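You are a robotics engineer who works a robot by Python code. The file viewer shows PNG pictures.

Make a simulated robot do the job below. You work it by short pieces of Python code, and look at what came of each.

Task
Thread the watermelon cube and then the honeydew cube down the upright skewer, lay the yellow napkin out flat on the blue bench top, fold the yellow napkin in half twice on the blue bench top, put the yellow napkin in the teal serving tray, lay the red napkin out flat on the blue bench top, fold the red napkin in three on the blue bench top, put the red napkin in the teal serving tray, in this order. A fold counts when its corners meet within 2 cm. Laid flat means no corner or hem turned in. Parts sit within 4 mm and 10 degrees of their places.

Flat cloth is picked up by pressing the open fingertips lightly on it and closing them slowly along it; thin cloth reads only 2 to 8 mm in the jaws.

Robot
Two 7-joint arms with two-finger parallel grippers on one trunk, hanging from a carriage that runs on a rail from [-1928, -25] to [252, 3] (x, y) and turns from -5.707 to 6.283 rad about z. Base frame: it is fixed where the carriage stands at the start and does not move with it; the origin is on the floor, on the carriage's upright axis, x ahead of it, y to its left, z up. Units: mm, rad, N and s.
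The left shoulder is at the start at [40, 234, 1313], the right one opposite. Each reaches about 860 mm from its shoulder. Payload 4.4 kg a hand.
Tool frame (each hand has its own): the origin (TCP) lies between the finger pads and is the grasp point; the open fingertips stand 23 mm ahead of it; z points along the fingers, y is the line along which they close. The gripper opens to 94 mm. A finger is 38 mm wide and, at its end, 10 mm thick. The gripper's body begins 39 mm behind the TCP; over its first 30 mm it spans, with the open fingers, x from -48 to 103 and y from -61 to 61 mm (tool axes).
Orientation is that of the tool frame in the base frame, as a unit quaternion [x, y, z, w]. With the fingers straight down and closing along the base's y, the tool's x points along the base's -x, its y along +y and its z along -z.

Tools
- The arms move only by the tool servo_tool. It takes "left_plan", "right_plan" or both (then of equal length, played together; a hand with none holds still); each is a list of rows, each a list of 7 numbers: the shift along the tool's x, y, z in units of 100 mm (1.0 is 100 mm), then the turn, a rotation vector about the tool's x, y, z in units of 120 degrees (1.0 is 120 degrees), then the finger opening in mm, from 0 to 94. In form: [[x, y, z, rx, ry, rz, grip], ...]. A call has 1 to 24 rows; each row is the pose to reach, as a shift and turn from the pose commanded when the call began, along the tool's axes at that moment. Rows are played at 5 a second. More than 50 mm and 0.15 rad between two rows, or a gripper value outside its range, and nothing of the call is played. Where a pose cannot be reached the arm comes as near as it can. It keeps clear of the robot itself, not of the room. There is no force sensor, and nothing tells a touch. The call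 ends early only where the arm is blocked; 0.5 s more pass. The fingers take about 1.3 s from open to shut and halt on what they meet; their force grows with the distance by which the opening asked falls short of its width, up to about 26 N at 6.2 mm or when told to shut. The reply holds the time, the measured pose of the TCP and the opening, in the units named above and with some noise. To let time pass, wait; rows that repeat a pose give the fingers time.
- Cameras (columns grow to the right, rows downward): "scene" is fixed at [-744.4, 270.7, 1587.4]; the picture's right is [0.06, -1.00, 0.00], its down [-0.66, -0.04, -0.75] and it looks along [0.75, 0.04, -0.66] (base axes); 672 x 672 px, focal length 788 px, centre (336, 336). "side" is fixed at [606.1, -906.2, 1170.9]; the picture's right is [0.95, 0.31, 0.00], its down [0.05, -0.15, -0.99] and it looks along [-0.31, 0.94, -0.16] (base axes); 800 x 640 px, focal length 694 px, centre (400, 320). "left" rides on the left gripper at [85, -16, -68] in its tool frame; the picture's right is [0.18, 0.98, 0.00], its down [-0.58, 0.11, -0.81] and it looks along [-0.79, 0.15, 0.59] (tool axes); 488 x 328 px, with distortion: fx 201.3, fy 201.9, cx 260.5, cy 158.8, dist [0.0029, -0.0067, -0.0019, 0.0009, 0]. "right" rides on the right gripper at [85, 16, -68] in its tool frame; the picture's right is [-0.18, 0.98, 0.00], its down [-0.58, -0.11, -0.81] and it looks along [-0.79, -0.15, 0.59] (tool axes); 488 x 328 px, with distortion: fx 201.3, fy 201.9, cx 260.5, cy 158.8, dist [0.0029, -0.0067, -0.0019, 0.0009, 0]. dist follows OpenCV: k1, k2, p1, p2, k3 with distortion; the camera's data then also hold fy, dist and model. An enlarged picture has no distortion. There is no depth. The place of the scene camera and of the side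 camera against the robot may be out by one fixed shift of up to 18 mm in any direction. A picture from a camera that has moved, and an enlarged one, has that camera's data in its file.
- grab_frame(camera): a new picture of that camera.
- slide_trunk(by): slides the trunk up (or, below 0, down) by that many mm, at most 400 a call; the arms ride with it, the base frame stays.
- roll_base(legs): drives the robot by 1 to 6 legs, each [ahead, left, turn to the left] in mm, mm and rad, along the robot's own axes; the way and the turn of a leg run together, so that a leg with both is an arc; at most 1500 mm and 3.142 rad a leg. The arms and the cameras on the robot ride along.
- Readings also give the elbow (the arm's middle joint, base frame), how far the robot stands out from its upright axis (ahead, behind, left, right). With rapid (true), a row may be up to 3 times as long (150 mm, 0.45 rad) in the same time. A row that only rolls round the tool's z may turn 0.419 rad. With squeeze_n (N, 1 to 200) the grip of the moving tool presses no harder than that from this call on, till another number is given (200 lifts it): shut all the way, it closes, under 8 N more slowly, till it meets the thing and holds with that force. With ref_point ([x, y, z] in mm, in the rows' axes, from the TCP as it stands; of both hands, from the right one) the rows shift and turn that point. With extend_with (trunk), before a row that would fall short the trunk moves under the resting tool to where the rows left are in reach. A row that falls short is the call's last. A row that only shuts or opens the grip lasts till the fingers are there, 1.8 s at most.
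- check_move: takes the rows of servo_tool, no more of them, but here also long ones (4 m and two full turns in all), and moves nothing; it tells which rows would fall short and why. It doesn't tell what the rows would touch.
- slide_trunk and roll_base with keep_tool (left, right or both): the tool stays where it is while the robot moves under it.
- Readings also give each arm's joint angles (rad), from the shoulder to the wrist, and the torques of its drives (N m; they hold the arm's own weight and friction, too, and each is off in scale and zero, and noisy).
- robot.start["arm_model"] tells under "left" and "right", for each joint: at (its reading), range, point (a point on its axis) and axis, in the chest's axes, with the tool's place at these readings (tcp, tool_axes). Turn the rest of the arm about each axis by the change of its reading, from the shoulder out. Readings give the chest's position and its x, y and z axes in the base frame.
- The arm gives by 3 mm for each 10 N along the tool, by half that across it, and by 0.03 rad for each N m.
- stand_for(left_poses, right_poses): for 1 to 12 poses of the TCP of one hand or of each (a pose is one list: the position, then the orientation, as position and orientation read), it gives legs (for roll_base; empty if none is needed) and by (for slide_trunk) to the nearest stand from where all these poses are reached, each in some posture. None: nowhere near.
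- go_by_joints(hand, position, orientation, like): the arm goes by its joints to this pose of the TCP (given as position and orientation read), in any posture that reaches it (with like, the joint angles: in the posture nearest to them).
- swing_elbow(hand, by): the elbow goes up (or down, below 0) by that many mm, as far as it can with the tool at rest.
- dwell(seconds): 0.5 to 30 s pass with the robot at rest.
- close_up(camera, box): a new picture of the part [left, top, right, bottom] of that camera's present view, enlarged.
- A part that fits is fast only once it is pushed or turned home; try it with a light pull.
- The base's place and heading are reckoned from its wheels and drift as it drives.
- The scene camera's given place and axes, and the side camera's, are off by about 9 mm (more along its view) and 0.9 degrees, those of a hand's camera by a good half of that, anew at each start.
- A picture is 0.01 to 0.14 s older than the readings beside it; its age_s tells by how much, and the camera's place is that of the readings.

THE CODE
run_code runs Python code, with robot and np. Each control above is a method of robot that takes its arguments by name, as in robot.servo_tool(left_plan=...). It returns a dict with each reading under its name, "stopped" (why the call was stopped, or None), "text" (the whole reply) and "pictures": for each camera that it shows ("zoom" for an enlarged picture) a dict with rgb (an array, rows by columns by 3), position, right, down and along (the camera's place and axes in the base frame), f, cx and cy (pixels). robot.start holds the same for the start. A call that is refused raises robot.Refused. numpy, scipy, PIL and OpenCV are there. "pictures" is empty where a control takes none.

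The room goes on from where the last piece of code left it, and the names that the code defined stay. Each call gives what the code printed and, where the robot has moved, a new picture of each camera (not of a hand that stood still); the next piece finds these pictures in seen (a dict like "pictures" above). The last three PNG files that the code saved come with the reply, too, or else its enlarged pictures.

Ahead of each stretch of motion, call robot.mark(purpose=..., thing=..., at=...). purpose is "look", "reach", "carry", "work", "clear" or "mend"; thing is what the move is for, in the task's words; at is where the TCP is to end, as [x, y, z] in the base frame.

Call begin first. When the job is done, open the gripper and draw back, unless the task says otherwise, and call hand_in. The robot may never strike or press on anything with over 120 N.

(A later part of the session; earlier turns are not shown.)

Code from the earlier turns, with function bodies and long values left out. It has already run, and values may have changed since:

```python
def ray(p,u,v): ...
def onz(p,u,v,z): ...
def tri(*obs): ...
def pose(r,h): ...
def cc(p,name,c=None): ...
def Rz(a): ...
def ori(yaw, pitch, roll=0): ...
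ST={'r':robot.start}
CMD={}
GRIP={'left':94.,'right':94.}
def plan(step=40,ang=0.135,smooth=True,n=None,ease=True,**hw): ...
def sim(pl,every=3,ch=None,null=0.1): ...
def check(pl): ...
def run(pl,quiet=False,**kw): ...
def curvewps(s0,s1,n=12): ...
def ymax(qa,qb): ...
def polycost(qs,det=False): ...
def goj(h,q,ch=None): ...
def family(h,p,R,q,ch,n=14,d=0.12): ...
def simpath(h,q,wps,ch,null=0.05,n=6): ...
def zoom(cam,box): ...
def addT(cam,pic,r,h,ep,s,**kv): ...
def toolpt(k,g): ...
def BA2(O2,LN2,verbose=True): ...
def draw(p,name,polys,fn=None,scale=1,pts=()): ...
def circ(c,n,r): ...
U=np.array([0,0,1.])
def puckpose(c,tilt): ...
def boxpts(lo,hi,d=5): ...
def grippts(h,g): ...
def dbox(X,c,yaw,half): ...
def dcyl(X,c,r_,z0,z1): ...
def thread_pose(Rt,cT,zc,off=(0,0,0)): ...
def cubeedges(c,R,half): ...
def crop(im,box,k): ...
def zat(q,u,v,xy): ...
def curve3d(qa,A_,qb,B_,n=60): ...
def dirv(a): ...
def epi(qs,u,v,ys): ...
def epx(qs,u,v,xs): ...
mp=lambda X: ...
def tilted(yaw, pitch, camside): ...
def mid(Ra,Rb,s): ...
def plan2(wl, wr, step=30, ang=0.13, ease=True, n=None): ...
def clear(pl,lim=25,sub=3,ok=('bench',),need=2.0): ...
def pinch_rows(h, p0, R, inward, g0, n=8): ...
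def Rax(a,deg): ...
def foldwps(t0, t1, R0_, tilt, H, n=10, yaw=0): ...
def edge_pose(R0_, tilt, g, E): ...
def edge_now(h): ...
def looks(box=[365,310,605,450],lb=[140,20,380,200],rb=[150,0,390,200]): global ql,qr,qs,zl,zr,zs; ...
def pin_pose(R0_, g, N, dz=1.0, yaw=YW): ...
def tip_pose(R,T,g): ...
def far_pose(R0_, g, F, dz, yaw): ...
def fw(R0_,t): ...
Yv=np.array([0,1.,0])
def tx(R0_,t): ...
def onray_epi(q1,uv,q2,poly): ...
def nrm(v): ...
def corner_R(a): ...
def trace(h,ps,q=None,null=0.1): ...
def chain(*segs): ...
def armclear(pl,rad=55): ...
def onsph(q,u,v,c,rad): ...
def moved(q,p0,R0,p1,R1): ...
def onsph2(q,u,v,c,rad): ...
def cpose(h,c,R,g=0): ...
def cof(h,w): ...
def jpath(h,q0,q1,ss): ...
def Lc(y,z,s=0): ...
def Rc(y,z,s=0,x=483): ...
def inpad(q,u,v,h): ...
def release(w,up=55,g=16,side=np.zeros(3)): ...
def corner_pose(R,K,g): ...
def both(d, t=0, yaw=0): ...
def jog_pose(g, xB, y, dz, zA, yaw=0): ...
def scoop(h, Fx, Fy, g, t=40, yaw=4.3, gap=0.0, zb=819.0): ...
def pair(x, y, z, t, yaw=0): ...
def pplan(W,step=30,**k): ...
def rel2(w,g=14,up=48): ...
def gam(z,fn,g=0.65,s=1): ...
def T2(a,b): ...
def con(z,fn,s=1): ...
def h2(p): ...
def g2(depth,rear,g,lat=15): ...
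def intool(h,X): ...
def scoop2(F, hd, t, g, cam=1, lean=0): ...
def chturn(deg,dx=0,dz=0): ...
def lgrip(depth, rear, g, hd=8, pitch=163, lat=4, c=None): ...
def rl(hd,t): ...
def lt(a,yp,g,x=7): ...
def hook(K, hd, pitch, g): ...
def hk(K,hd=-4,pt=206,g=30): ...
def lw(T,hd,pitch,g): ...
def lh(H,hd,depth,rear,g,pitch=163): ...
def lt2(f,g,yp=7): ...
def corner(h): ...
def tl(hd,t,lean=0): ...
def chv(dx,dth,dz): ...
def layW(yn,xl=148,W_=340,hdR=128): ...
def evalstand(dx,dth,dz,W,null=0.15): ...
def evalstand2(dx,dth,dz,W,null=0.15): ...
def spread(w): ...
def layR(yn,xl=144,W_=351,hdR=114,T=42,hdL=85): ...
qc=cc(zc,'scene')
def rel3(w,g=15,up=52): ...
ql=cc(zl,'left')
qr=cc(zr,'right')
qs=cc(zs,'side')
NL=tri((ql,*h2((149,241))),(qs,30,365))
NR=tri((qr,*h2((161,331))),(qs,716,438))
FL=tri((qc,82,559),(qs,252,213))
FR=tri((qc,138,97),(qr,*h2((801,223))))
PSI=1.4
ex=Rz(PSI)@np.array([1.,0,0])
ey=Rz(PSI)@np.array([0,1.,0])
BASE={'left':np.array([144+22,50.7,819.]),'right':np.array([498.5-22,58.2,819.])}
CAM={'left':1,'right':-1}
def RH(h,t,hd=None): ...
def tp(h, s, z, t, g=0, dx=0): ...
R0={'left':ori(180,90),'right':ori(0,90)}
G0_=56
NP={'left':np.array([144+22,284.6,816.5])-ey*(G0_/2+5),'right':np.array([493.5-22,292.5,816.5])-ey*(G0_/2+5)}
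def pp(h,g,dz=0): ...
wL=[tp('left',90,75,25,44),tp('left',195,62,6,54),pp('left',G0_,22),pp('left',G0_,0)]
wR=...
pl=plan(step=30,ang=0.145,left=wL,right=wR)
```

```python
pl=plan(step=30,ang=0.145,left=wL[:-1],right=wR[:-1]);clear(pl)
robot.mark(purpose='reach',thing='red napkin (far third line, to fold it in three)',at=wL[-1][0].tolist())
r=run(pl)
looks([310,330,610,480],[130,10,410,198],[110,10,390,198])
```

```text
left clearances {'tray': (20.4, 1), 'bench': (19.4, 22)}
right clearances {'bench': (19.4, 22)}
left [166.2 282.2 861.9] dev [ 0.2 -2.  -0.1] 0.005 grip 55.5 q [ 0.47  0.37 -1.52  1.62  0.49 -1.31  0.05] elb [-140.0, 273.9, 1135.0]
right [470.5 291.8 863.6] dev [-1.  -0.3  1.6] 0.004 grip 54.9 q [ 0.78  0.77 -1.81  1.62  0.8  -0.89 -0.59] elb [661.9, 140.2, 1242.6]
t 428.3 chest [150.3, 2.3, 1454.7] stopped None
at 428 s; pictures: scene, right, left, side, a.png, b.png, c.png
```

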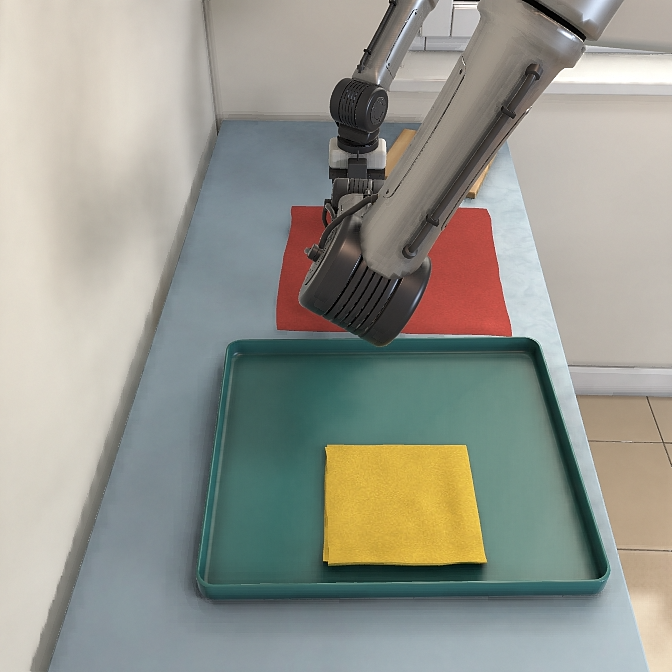

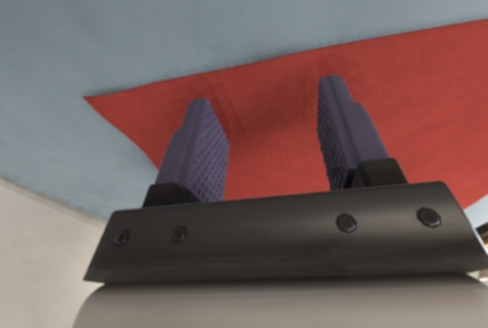

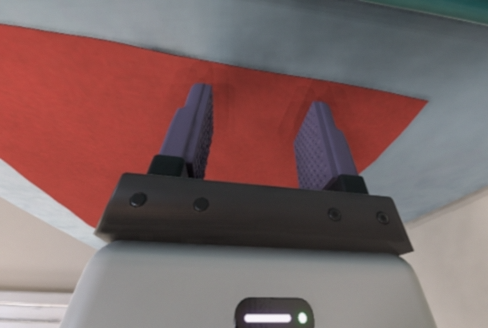

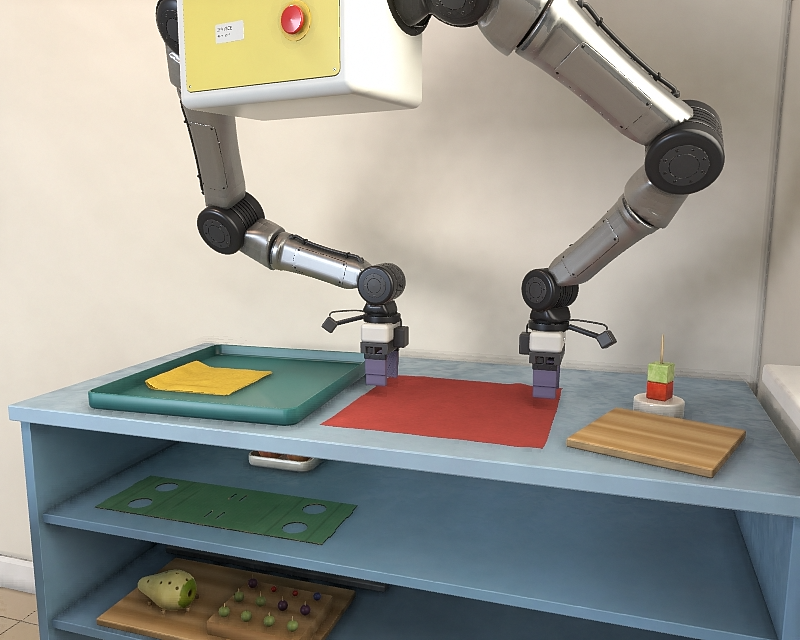

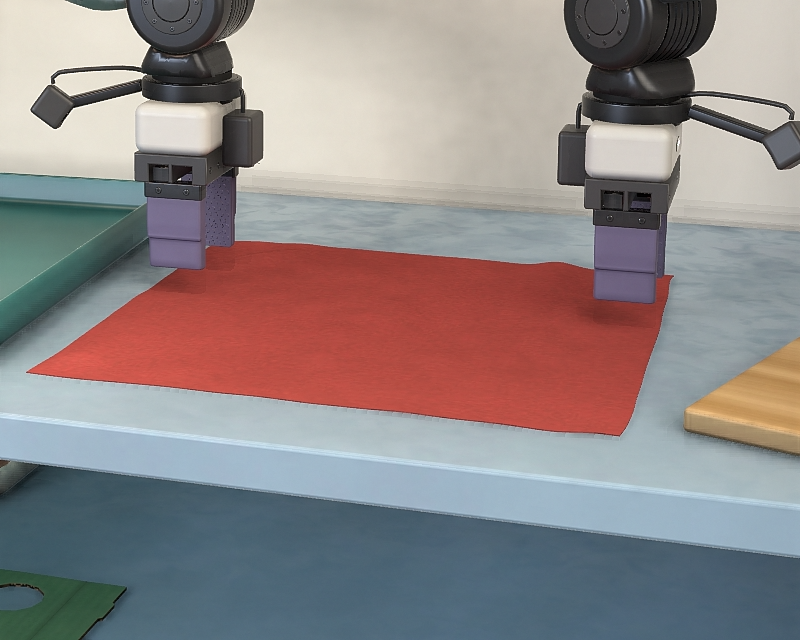

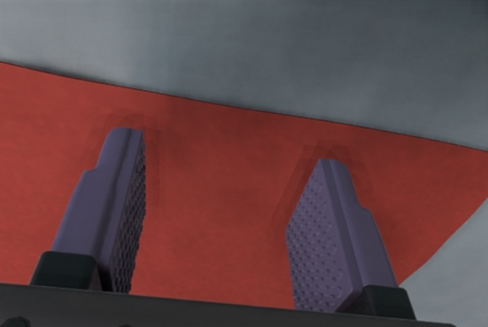

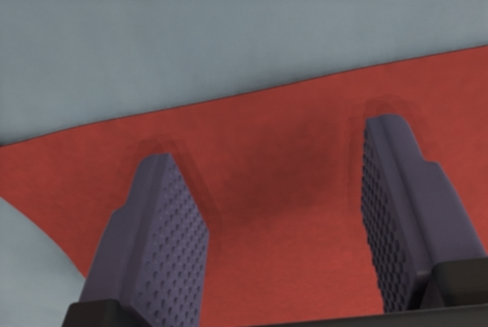

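```python
pL=cc(seen['left'],'left');pR=cc(seen['right'],'right');pS=cc(seen['scene'],'scene')
print('L hem',[onz(ql,*p,820.5) for p in[(60,73),(200,100),(350,125)]],'FL',onz(pL,429,100,820.5))
print('R hem',[onz(qr,*p,820.5) for p in[(110,120),(250,93),(400,60)]],'FR',onz(pR,83,97,820.5))
print('near corners by scene',onz(pS,511,335,820.5),onz(pS,487,208,820.5))
```

```text
L hem [array([144.6, 222.8, 820.5]), array([144.6, 268.4, 820.5]), array([143. , 324.1, 820.5])] FL [142.4 399.3 820.5]
R hem [array([488.2, 346.7, 820.5]), array([489.7, 298.2, 820.5]), array([492.3, 252.9, 820.5])] FR [485.7 410.6 820.5]
near corners by scene [148.2  54.4 820.5] [497.8  56.5 820.5]
at 428 s; pictures: none, as the robot has not moved
```

```python
NP['right'][0]-=1.0;NP['left'][1]+=1
gs=[56,56,56,56,53,48,43,38,33,28,23,18,13,8,4,3,3]
dzs=[15,7,2,0]+[0]*13
pl={}
for h in NP:
    rows=[]
    for i,(g,dz) in enumerate(zip(gs,dzs)):
        gc=gs[min(i+1,len(gs)-1)] if i>=3 else 56
        if i>=14: gc=0
        p,R,_=pin_pose(R0[h],g,NP[h]+U*dz,1.0*(g+10)/66,PSI);rows.append((p,R,gc))
    pl[h]=rows
clear(pl)
robot.mark(purpose='reach',thing='red napkin (pinch a ridge on the far third line)',at=pl['left'][-1][0].tolist())
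r=run(pl,squeeze_n=200)
looks([310,330,610,480],[130,10,410,198],[110,10,390,198])
```

```text
left clearances {'bench': (-2.6, 4)}
right clearances {'bench': (-2.6, 4)}
left [170.3 261.6 844.5] dev [3.6 2.8 4.9] 0.004 grip 2.0 q [ 0.42  0.34 -1.54  1.58  0.44 -1.29  0.07] elb [-135.8, 258.4, 1127.2]
right [469.8 269.3 844.1] dev [-1.4  3.6  4.5] 0.007 grip 2.3 q [ 0.72  0.77 -1.81  1.61  0.72 -0.86 -0.56] elb [662.8, 129.4, 1233.3]
t 431.8 chest [150.3, 2.5, 1455.2] stopped None
at 432 s; pictures: scene, right, left, side, a.png, b.png, c.png
```

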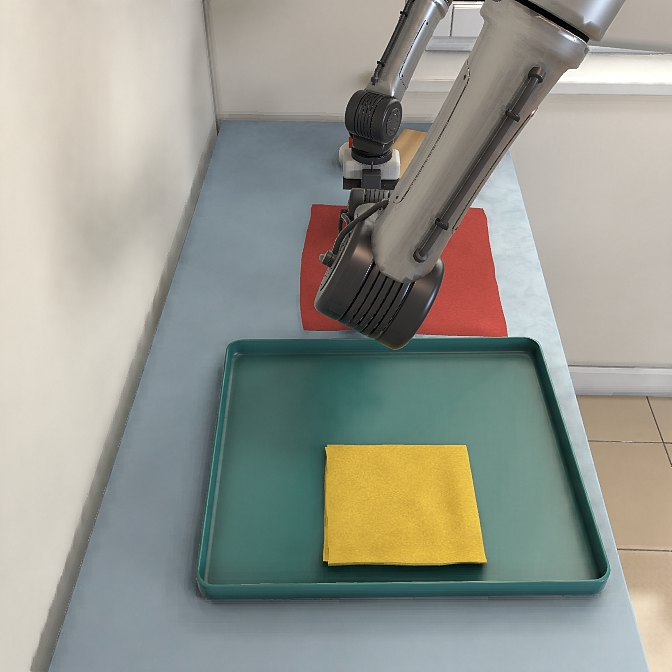

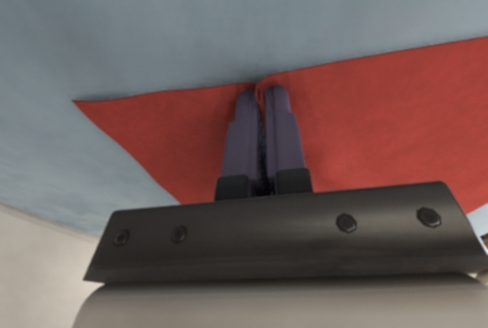

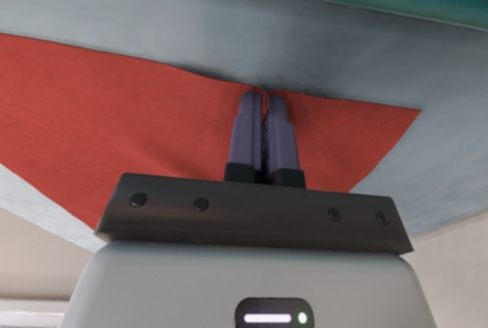

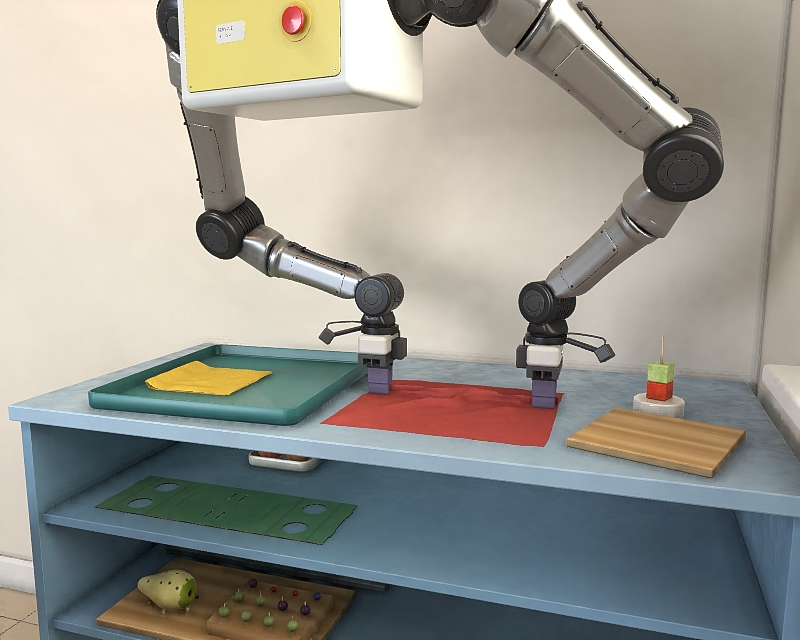

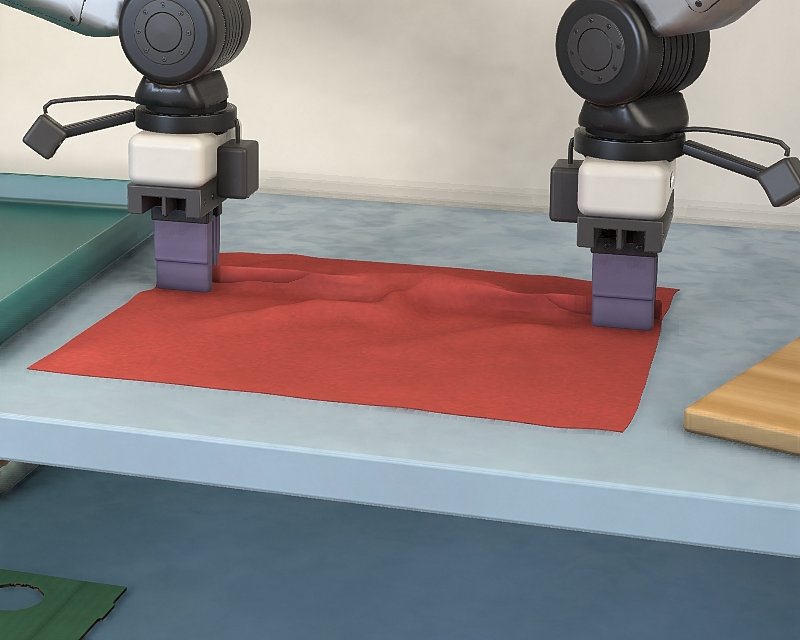

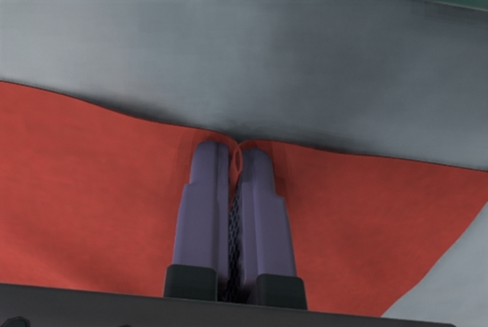

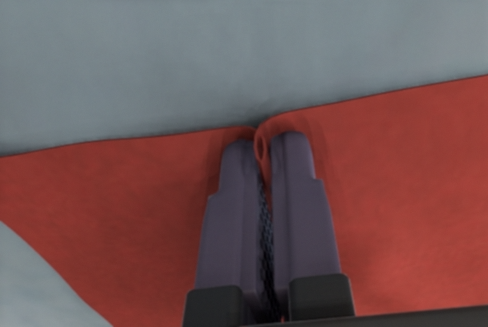

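```python
pL=cc(seen['left'],'left');pR=cc(seen['right'],'right');pS=cc(seen['scene'],'scene')
print('FL',onz(pL,421,110,820.5),onz(pS,303,329,820.5),'FR',onz(pR,73,100,820.5),tri((pR,73,100),(qs,680,290)))
print('NL',onz(qs,27,369,820),onz(pS,507,335,820.5),'NR',onz(qs,623,431,820),onz(pS,484,208,820.5))
print(tri((qs,27,369),(pS,507,335)),tri((qs,623,431),(pS,484,208)))
for h,q,px in(('left',ql,(236,172)),('right',qr,(262,163))):
    p,R=pose(ST['r'],h);o,d=ray(q,*px)
    for xx in(20,23):
        t=(xx-R[:,0]@(o-p))/(R[:,0]@d);print(h,xx,intool(h,o+t*d))
zs=zoom('side',[350,370,430,410]);qs=cc(zs,'side');con(zs,'/tmp/a.png')
zs2=zoom('side',[500,380,580,420]);qs2=cc(zs2,'side');con(zs2,'/tmp/b.png')
```

```text
FL [143.4 359.5 820.5] [147.2 361.5 820.5] FR [494.4 373.6 820.5] (array([495.1, 373.6, 819.9]), array([0.9, 0.9]))
NL [144.   56.6 820. ] [147.9  60.3 820.5] NR [496.1  64.6 820. ] [497.5  61.9 820.5]
(array([144.6,  59.6, 820.7]), array([2.3, 2.3])) (array([496.5,  62. , 821. ]), array([0.1, 0.1]))
left 20 [20.   0.8 11.9]
left 23 [23.   0.2 15.5]
right 20 [20.  -0.1 16.5]
right 23 [23.   0.4 20.4]
at 432 s; pictures: a.png, b.png
```

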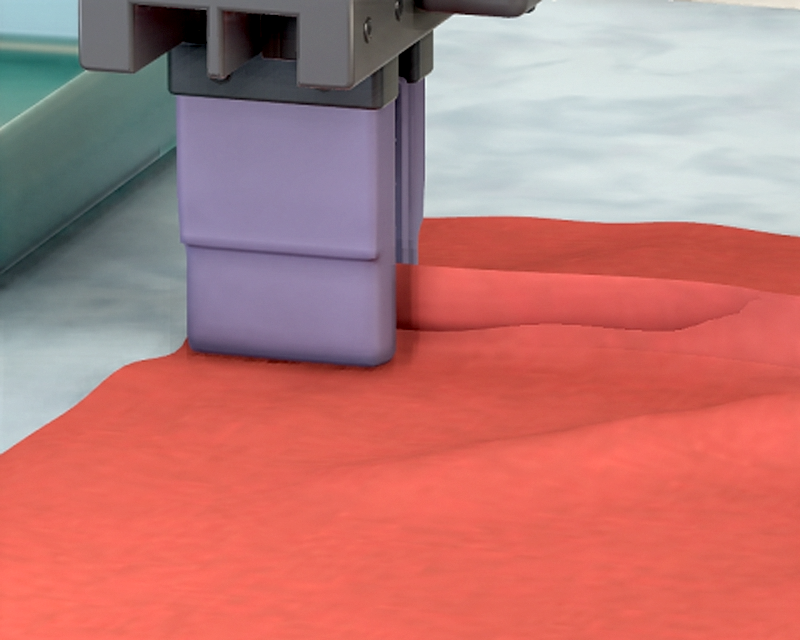

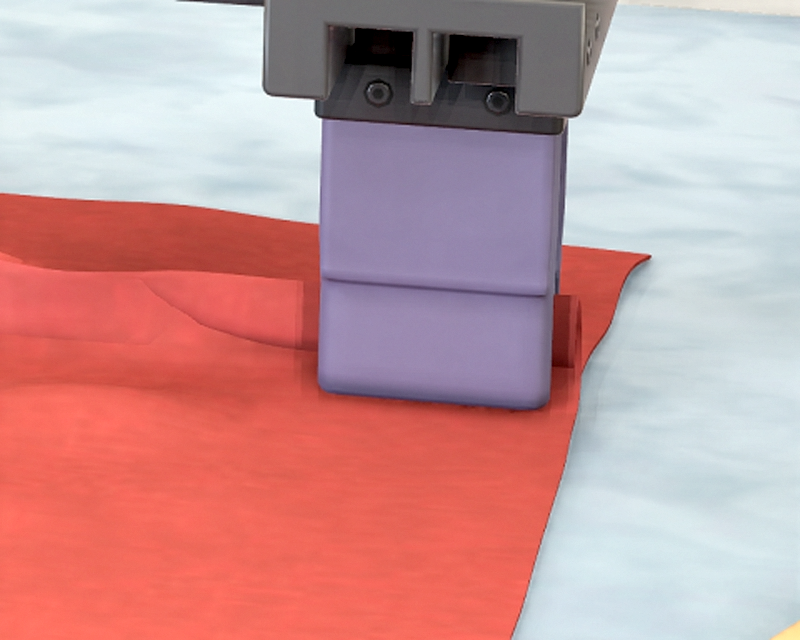

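```python
PSI=0.8;ex=Rz(PSI)@np.array([1.,0,0]);ey=Rz(PSI)@np.array([0,1.,0])
BASE={'left':np.array([167.5,57.7,819.]),'right':np.array([474.5,61.7,819.])}
up=[(200,13,0),(166,51,0),(132,81,2),(113,89,7)]
dn=[(85,78,19),(50,49,34),(32,31,42)]
mk=lambda L:plan2([tp('left',*a) for a in L],[tp('right',*a) for a in L],step=16)
pl=mk(up);allp=chain(lambda:mk(up),lambda:mk(dn+[(16,12,45)]));clear(allp);armclear(allp,72)
robot.mark(purpose='work',thing='fold the red napkin in three',at=allp['left'][-1][0].tolist())
r=run(pl)
looks([310,310,610,470],[110,0,430,215],[90,0,410,215])
```

```text
left clearances {'bench': (0.0, 1)}
right clearances {'bench': (0.0, 1)}
left margin 0.29 err 0.0 dq 0.13 end [-0.09  0.17 -1.72  1.44 -0.83 -1.64  0.48] forearm {}
right margin 0.4 err 0.0 dq 0.19 end [-0.14  0.98 -1.46  1.73 -1.16 -0.89  0.56] forearm {}
left [168.4 166.7 930.4] dev [ 2.4 -1.2 -0.4] 0.008 grip 2.0 q [ 0.35  0.36 -1.65  1.97  0.21 -1.63  0.3 ] elb [-145.0, 229.0, 1118.4]
right [472.2 171.3 931. ] dev [-0.8 -0.6  0.2] 0.004 grip 2.3 q [ 0.65  1.06 -1.83  2.1   0.37 -0.99 -0.29] elb [715.7, 48.9, 1284.9]
t 434.5 chest [150.5, 3.4, 1455.7] stopped None
at 435 s; pictures: scene, right, left, side, a.png, b.png, c.png
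```

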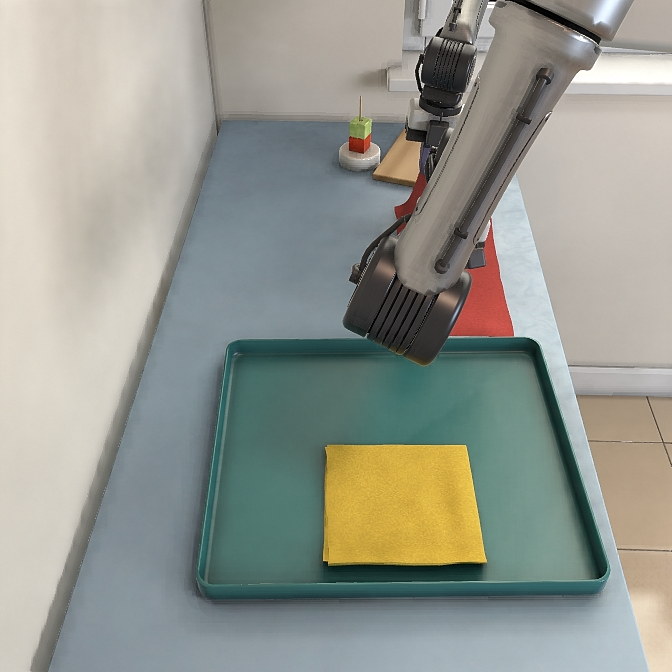

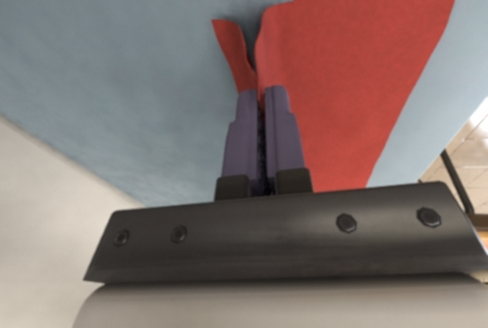

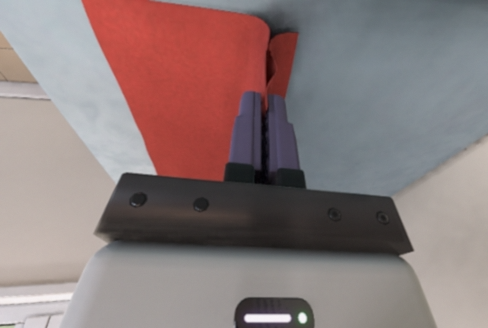

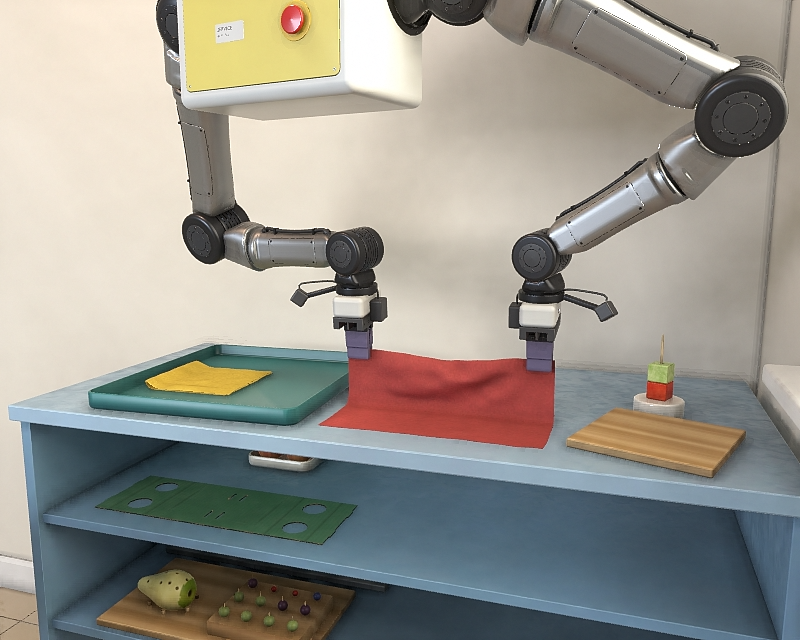

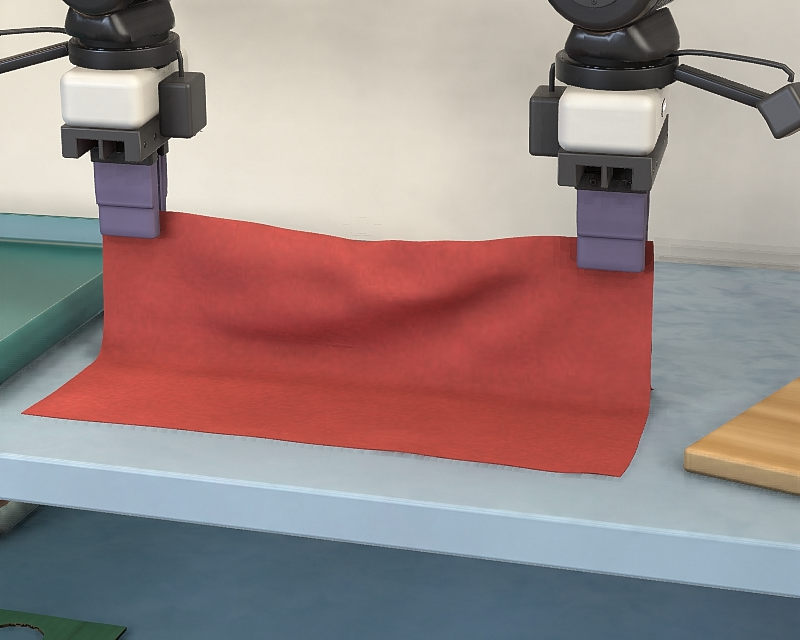

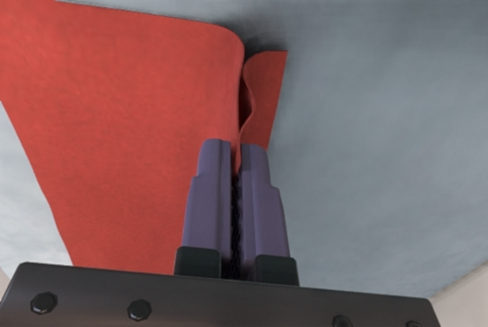

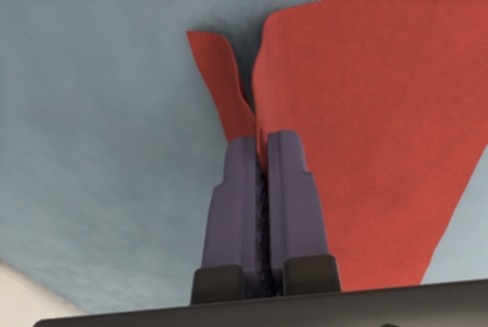

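```python
pL=cc(seen['left'],'left');pR=cc(seen['right'],'right');pS=cc(seen['scene'],'scene')
print(onz(qs,21,413,820),onz(qs,621,476,820),tri((qs,21,413),(pS,513,335)))
print('near hem L',[onz(pL,*p,820.5) for p in[(83,0),(117,75),(150,155)]],'side',onz(pL,200,5,820.5))
print('near hem R',[onz(pR,*p,820.5) for p in[(455,0),(425,70),(380,155)]],'side',onz(pR,285,2,820.5))
print('far',onz(ql,288,51,821),onz(qr,187,32,821))
```

```text
[143.9  48.4 820. ] [496.1  56.2 820. ] (array([144.8,  50.8, 820.9]), array([2.3, 2.3]))
near hem L [array([149.7,  49.9, 820.5]), array([206.2,  52.9, 820.5]), array([327.3,  54. , 820.5])] side [140.5 128.2 820.5]
near hem R [array([480.3,  54.9, 820.5]), array([429.4,  52.1, 820.5]), array([307. ,  54.6, 820.5])] side [494.9 167.  820.5]
far [147.1 208.4 821. ] [491.7 224.9 821. ]
at 435 s; pictures: none, as the robot has not moved
```

```python
PSI=1.0;ex=Rz(PSI)@np.array([1.,0,0]);ey=Rz(PSI)@np.array([0,1.,0])
BASE={'left':np.array([165.3,50,819.]),'right':np.array([475.0,55.5,819.])}
pl=mk([(90,80,18),(54,52,33),(31,30,42)]);clear(pl)
r=run(pl)
looks([295,330,595,480],[110,0,430,215],[90,0,410,215])
```

```text
left clearances {'bench': (23.3, 10)}
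right clearances {'bench': (23.3, 10)}
left [166.3  65.4 867. ] dev [ 1.3 -0.2  0.9] 0.002 grip 2.0 q [ 0.14  0.15 -1.99  1.56 -0.52 -1.81  0.61] elb [-93.2, 132.3, 1081.1]
right [475.6  71.4 868.1] dev [0.9 0.3 2. ] 0.006 grip 2.3 q [ 0.1   1.03 -1.73  1.84 -0.99 -0.97  0.52] elb [690.4, -52.0, 1241.5]
t 437.1 chest [150.5, 3.6, 1455.5] stopped None
at 437 s; pictures: scene, right, left, side, a.png, b.png, c.png
```

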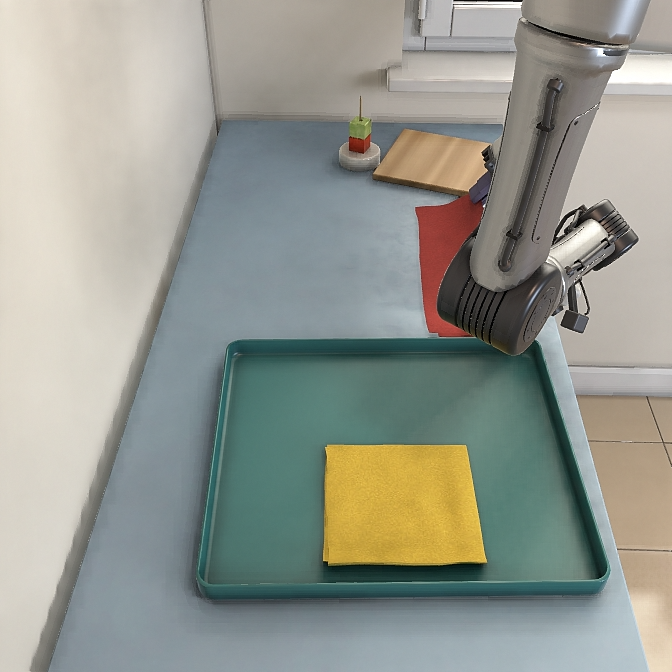

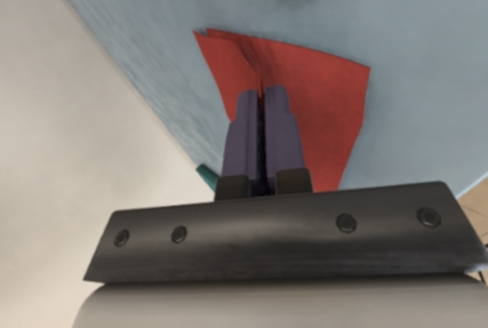

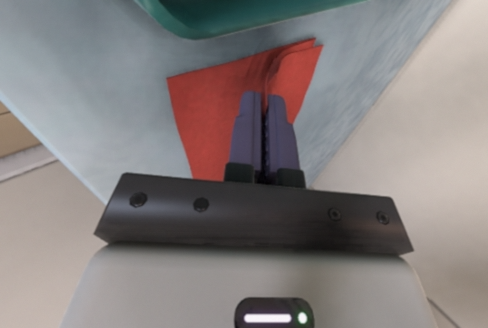

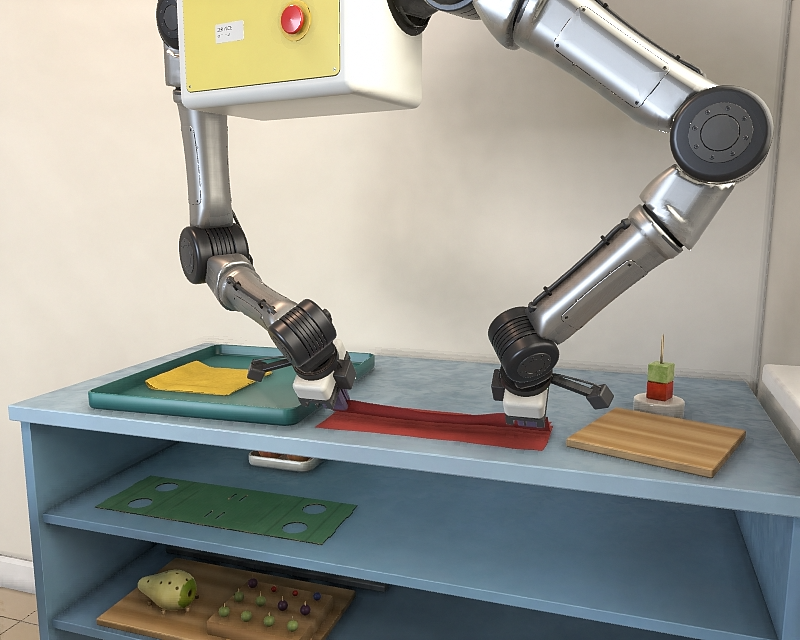

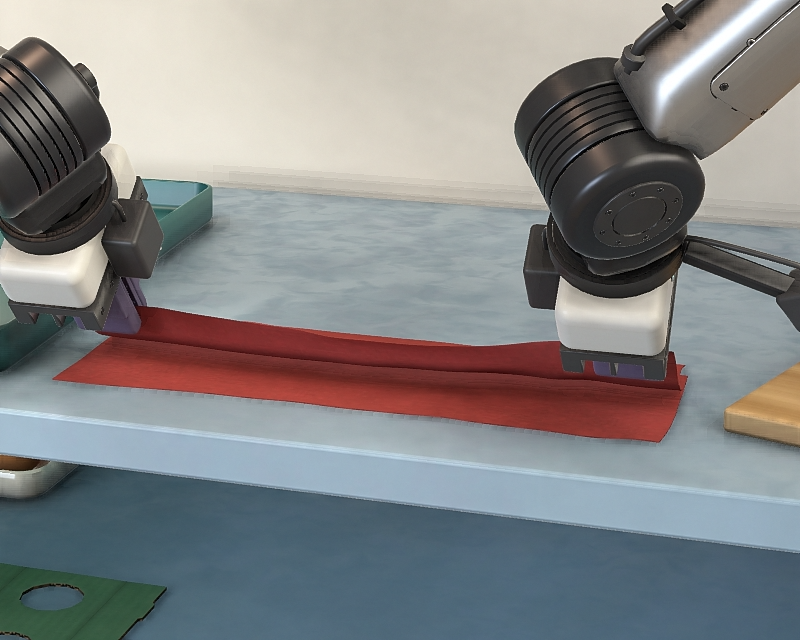

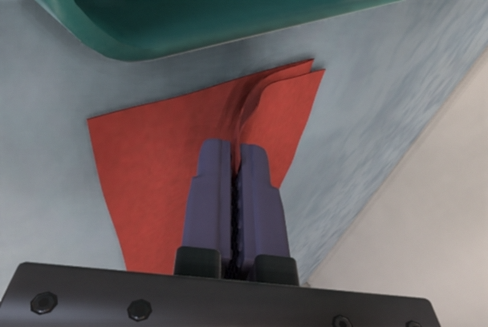

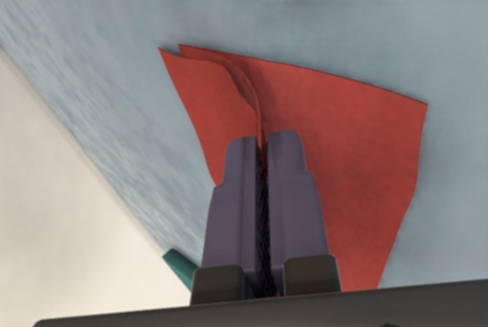

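```python
pS=cc(seen['scene'],'scene')
print('NL',tri((ql,87,119),(qs,53,378)),onz(ql,87,119,820.5),'NR',tri((qr,428,104),(qs,660,442)),onz(qr,428,104,820.5))
print('crease L',onz(ql,314,59,823),'far L',onz(ql,326,69,825),tri((ql,326,69),(pS,429,332)))
print('crease R',onz(qr,179,44,823),'far R',onz(qr,159,47,825),tri((qr,159,47),(pS,416,207)))
zl=zoom('left',[230,20,350,100]);ql=cc(zl,'left');con(zl,'/tmp/a.png',2)
zr=zoom('right',[175,15,295,95]);qr=cc(zr,'right');con(zr,'/tmp/b.png',2)
```

```text
NL (array([143.1,  37.1, 819.4]), array([1.3, 1.3])) [141.   35.7 820.5] NR (array([495.5,  47.6, 820.5]), array([1.5, 1.5])) [493.8  47.9 820.5]
crease L [137.8 152.6 823. ] far L [143.7 165.1 825. ] (array([147.9, 174.8, 820.6]), array([0.8, 0.8]))
crease R [496.  165.4 823. ] far R [493.4 181.4 825. ] (array([491.9, 184.9, 822.8]), array([0.3, 0.3]))
at 437 s; pictures: a.png, b.png
```

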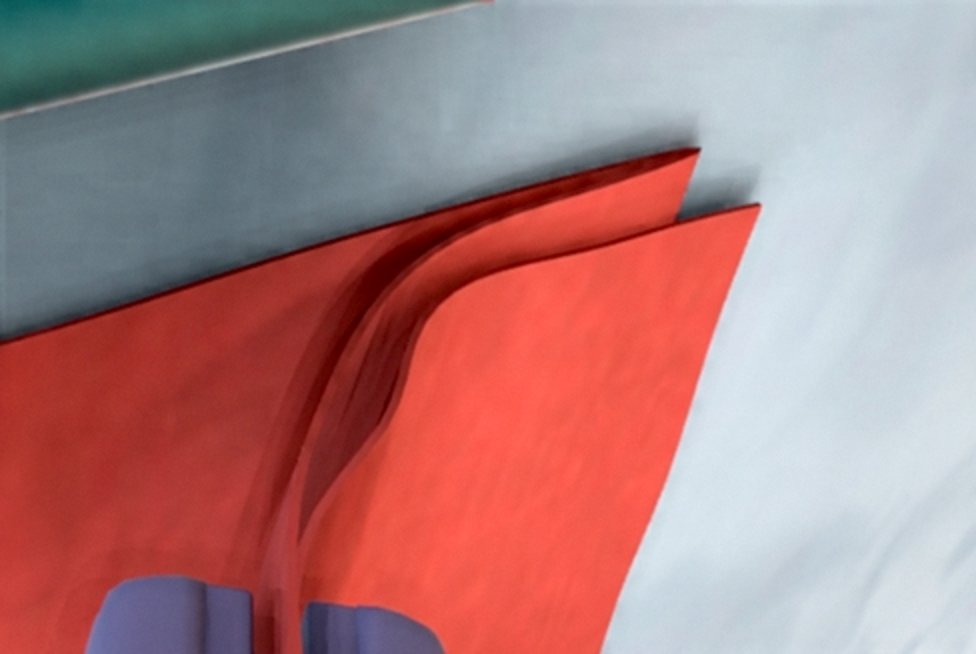

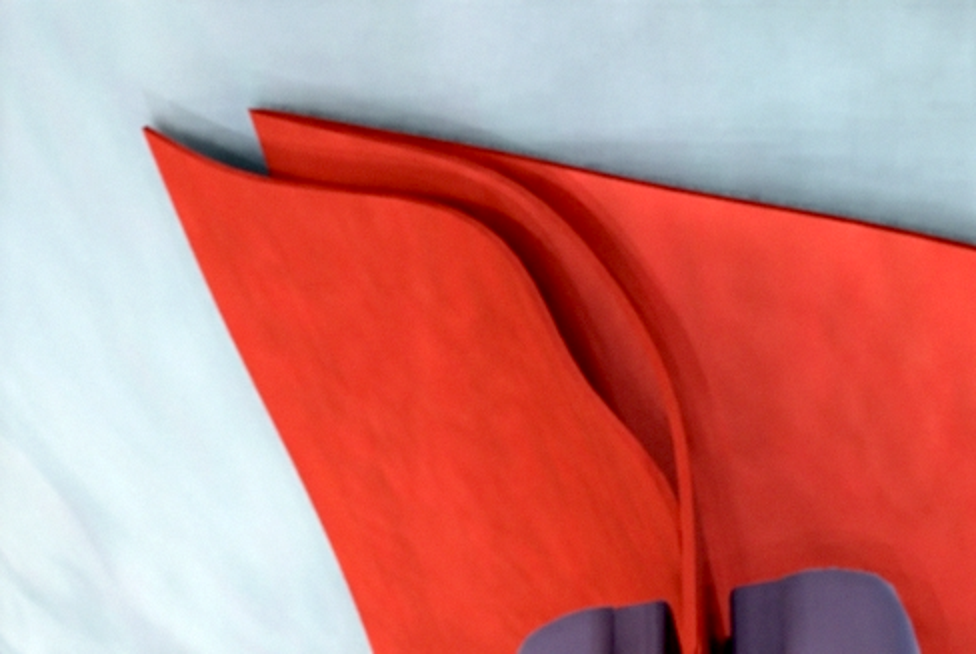

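```python
zc=zoom('scene',[400,295,460,355]);qc=cc(zc,'scene');con(zc,'/tmp/a.png')
zc2=zoom('scene',[405,165,495,255]);qc2=cc(zc2,'scene');con(zc2,'/tmp/b.png')
zs2=zoom('side',[510,395,570,455]);qs2=cc(zs2,'side');con(zs2,'/tmp/c.png')
```

```text
at 437 s; pictures: a.png, b.png, c.png
```

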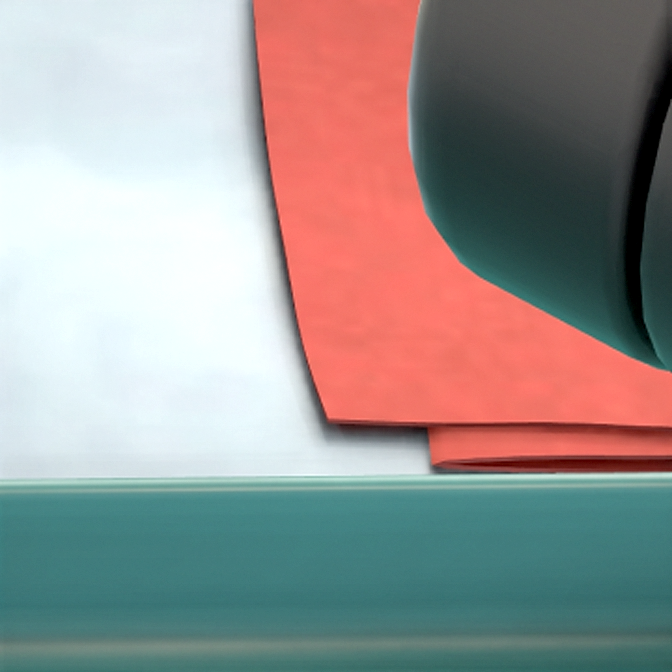

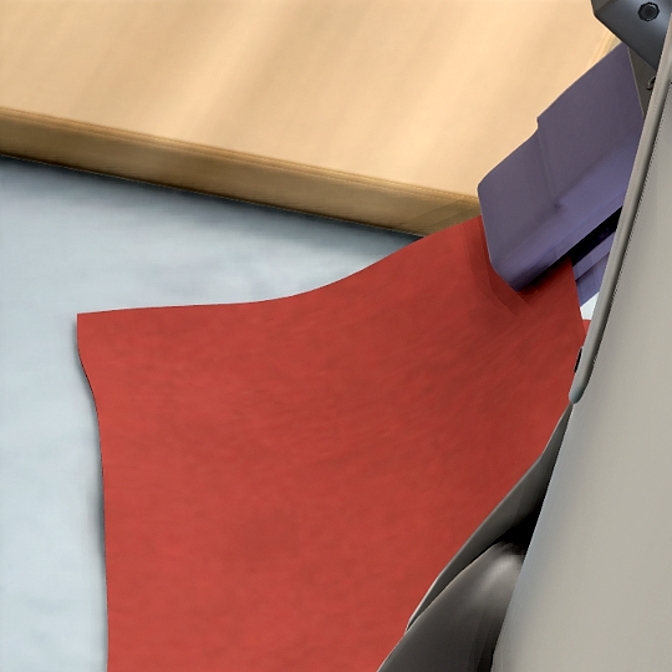

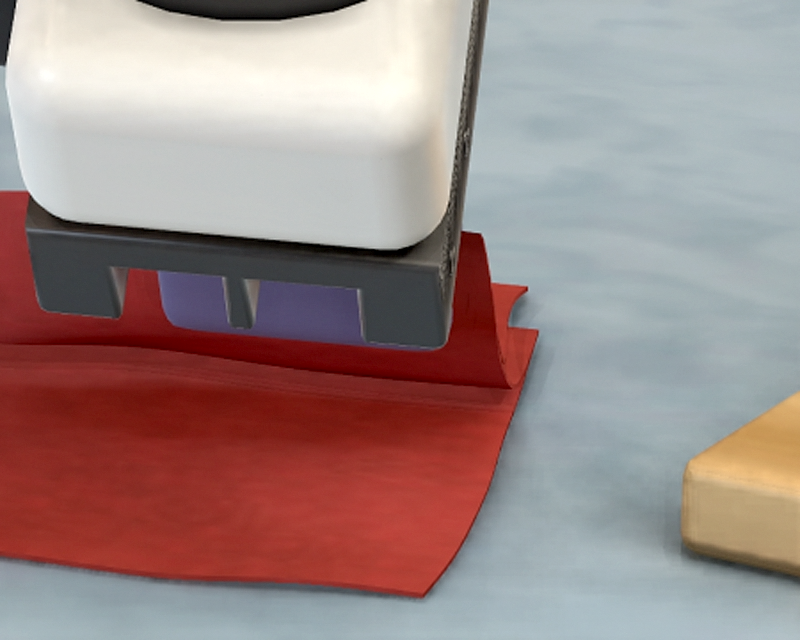

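```python
print('L crease',tri((qc,434,466),(ql,*h2((700,150)))),'L far',tri((qc,329,421),(ql,*h2((761,205)))))
print('R crease',tri((qs2,538,330),(qr,*h2((250,110)))),'R far',tri((qs2,528,287),(qr,*h2((145,128))),(qc2,78,313)))
print('R near',onz(qs2,425,596,820.3))
o,d=ray(qs2,482,233);p,R=pose(ST['r'],'right');t=(R[:,1]@(p-o))/(R[:,1]@d);X=o+t*d;print('ridge R',X,intool('right',X))
mid=[(252,110),(350,128),(450,160),(520,195),(580,250),(640,330),(675,410),(688,500),(690,600)]
top=[(145,128),(200,157),(270,177),(400,197),(470,215),(520,265),(570,360),(620,420),(678,505),(690,600)]
def onx(q,px,x):
    o,d=ray(q,*px);return o+d*(x-o[0])/d[0]
for nm,C_,xs in(('mid',mid,np.linspace(497,497.5,9)),('top',top,np.linspace(493,497.5,10))):
    P=np.array([onx(qr,h2(c),x) for c,x in zip(C_,xs)]+[X]);print(nm,P[:,1:].round(1).tolist(),np.linalg.norm(np.diff(P,axis=0),axis=1).sum())
```

```text
L crease (array([141.1, 160.6, 818.7]), array([0.4, 0.4])) L far (array([147.7, 174.2, 820.2]), array([0.4, 0.4]))
R crease (array([496.3, 168. , 820.9]), array([1.6, 1.6])) R far (array([492.9, 185.6, 822. ]), array([1.6, 1.6, 0. ]))
R near [496.7  45.2 820.3]
ridge R [498.7  78.2 861.1] [23.2 -0.  13.5]
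mid [[163.4, 824.8], [150.4, 824.2], [136.5, 825.5], [126.0, 827.8], [115.1, 832.4], [103.1, 839.0], [94.2, 845.5], [86.8, 852.5], [80.3, 859.8], [78.2, 861.1]] 96.93678888563403
top [[182.6, 824.9], [169.8, 827.7], [157.9, 828.7], [141.5, 827.6], [132.0, 828.4], [121.1, 833.3], [107.1, 842.2], [98.0, 846.8], [87.6, 852.7], [80.3, 859.8], [78.2, 861.1]] 114.75420249588004
at 437 s; pictures: none, as the robot has not moved
```

```python
PSI=1.5;ex=Rz(PSI)@np.array([1.,0,0]);ey=Rz(PSI)@np.array([0,1.,0])
BASE={'left':np.array([164.3,37.5,819.]),'right':np.array([473.6,46,819.])}
up2=[(66,58,31),(95,86,18),(104,104,12),(97,110,13)]
dn2=[(78,104,20),(55,86,29),(33,58,38),(17,32,44)]
pl=mk(up2);allp=chain(lambda:mk(up2),lambda:mk(dn2+[(3,12,45)]));clear(allp);armclear(allp,72)
robot.mark(purpose='mend',thing='red napkin (roll the lower crease onto the third line)',at=pl['left'][-1][0].tolist())
r=run(pl)
looks([295,310,595,470],[170,0,370,134],[150,0,350,134]);con(zl,'/tmp/b.png',2);con(zr,'/tmp/c.png',2)
```

```text
left clearances {'bench': (4.9, 21)}
right clearances {'bench': (4.9, 21)}
left margin 0.22 err 0.0 dq 0.12 end [-0.28  0.16 -1.53  1.4  -1.04 -1.53  0.43] forearm {}
right margin 0.3 err 0.0 dq 0.18 end [-0.16  0.99 -1.51  1.71 -1.22 -0.93  0.61] forearm {}
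left [164.1 129.4 950. ] dev [ 2.2  0.1 -1.4] 0.005 grip 2.0 q [ 0.29  0.34 -1.72  2.05  0.02 -1.76  0.37] elb [-145.3, 204.8, 1104.6]
right [472.2 137.8 953.8] dev [1.  0.  2.4] 0.01 grip 2.3 q [ 0.53  1.15 -1.79  2.22  0.13 -1.   -0.2 ] elb [727.2, 11.9, 1292.3]
t 439.4 chest [149.7, 2.5, 1455.3] stopped None
at 440 s; pictures: scene, right, left, side, a.png, b.png, c.png
```

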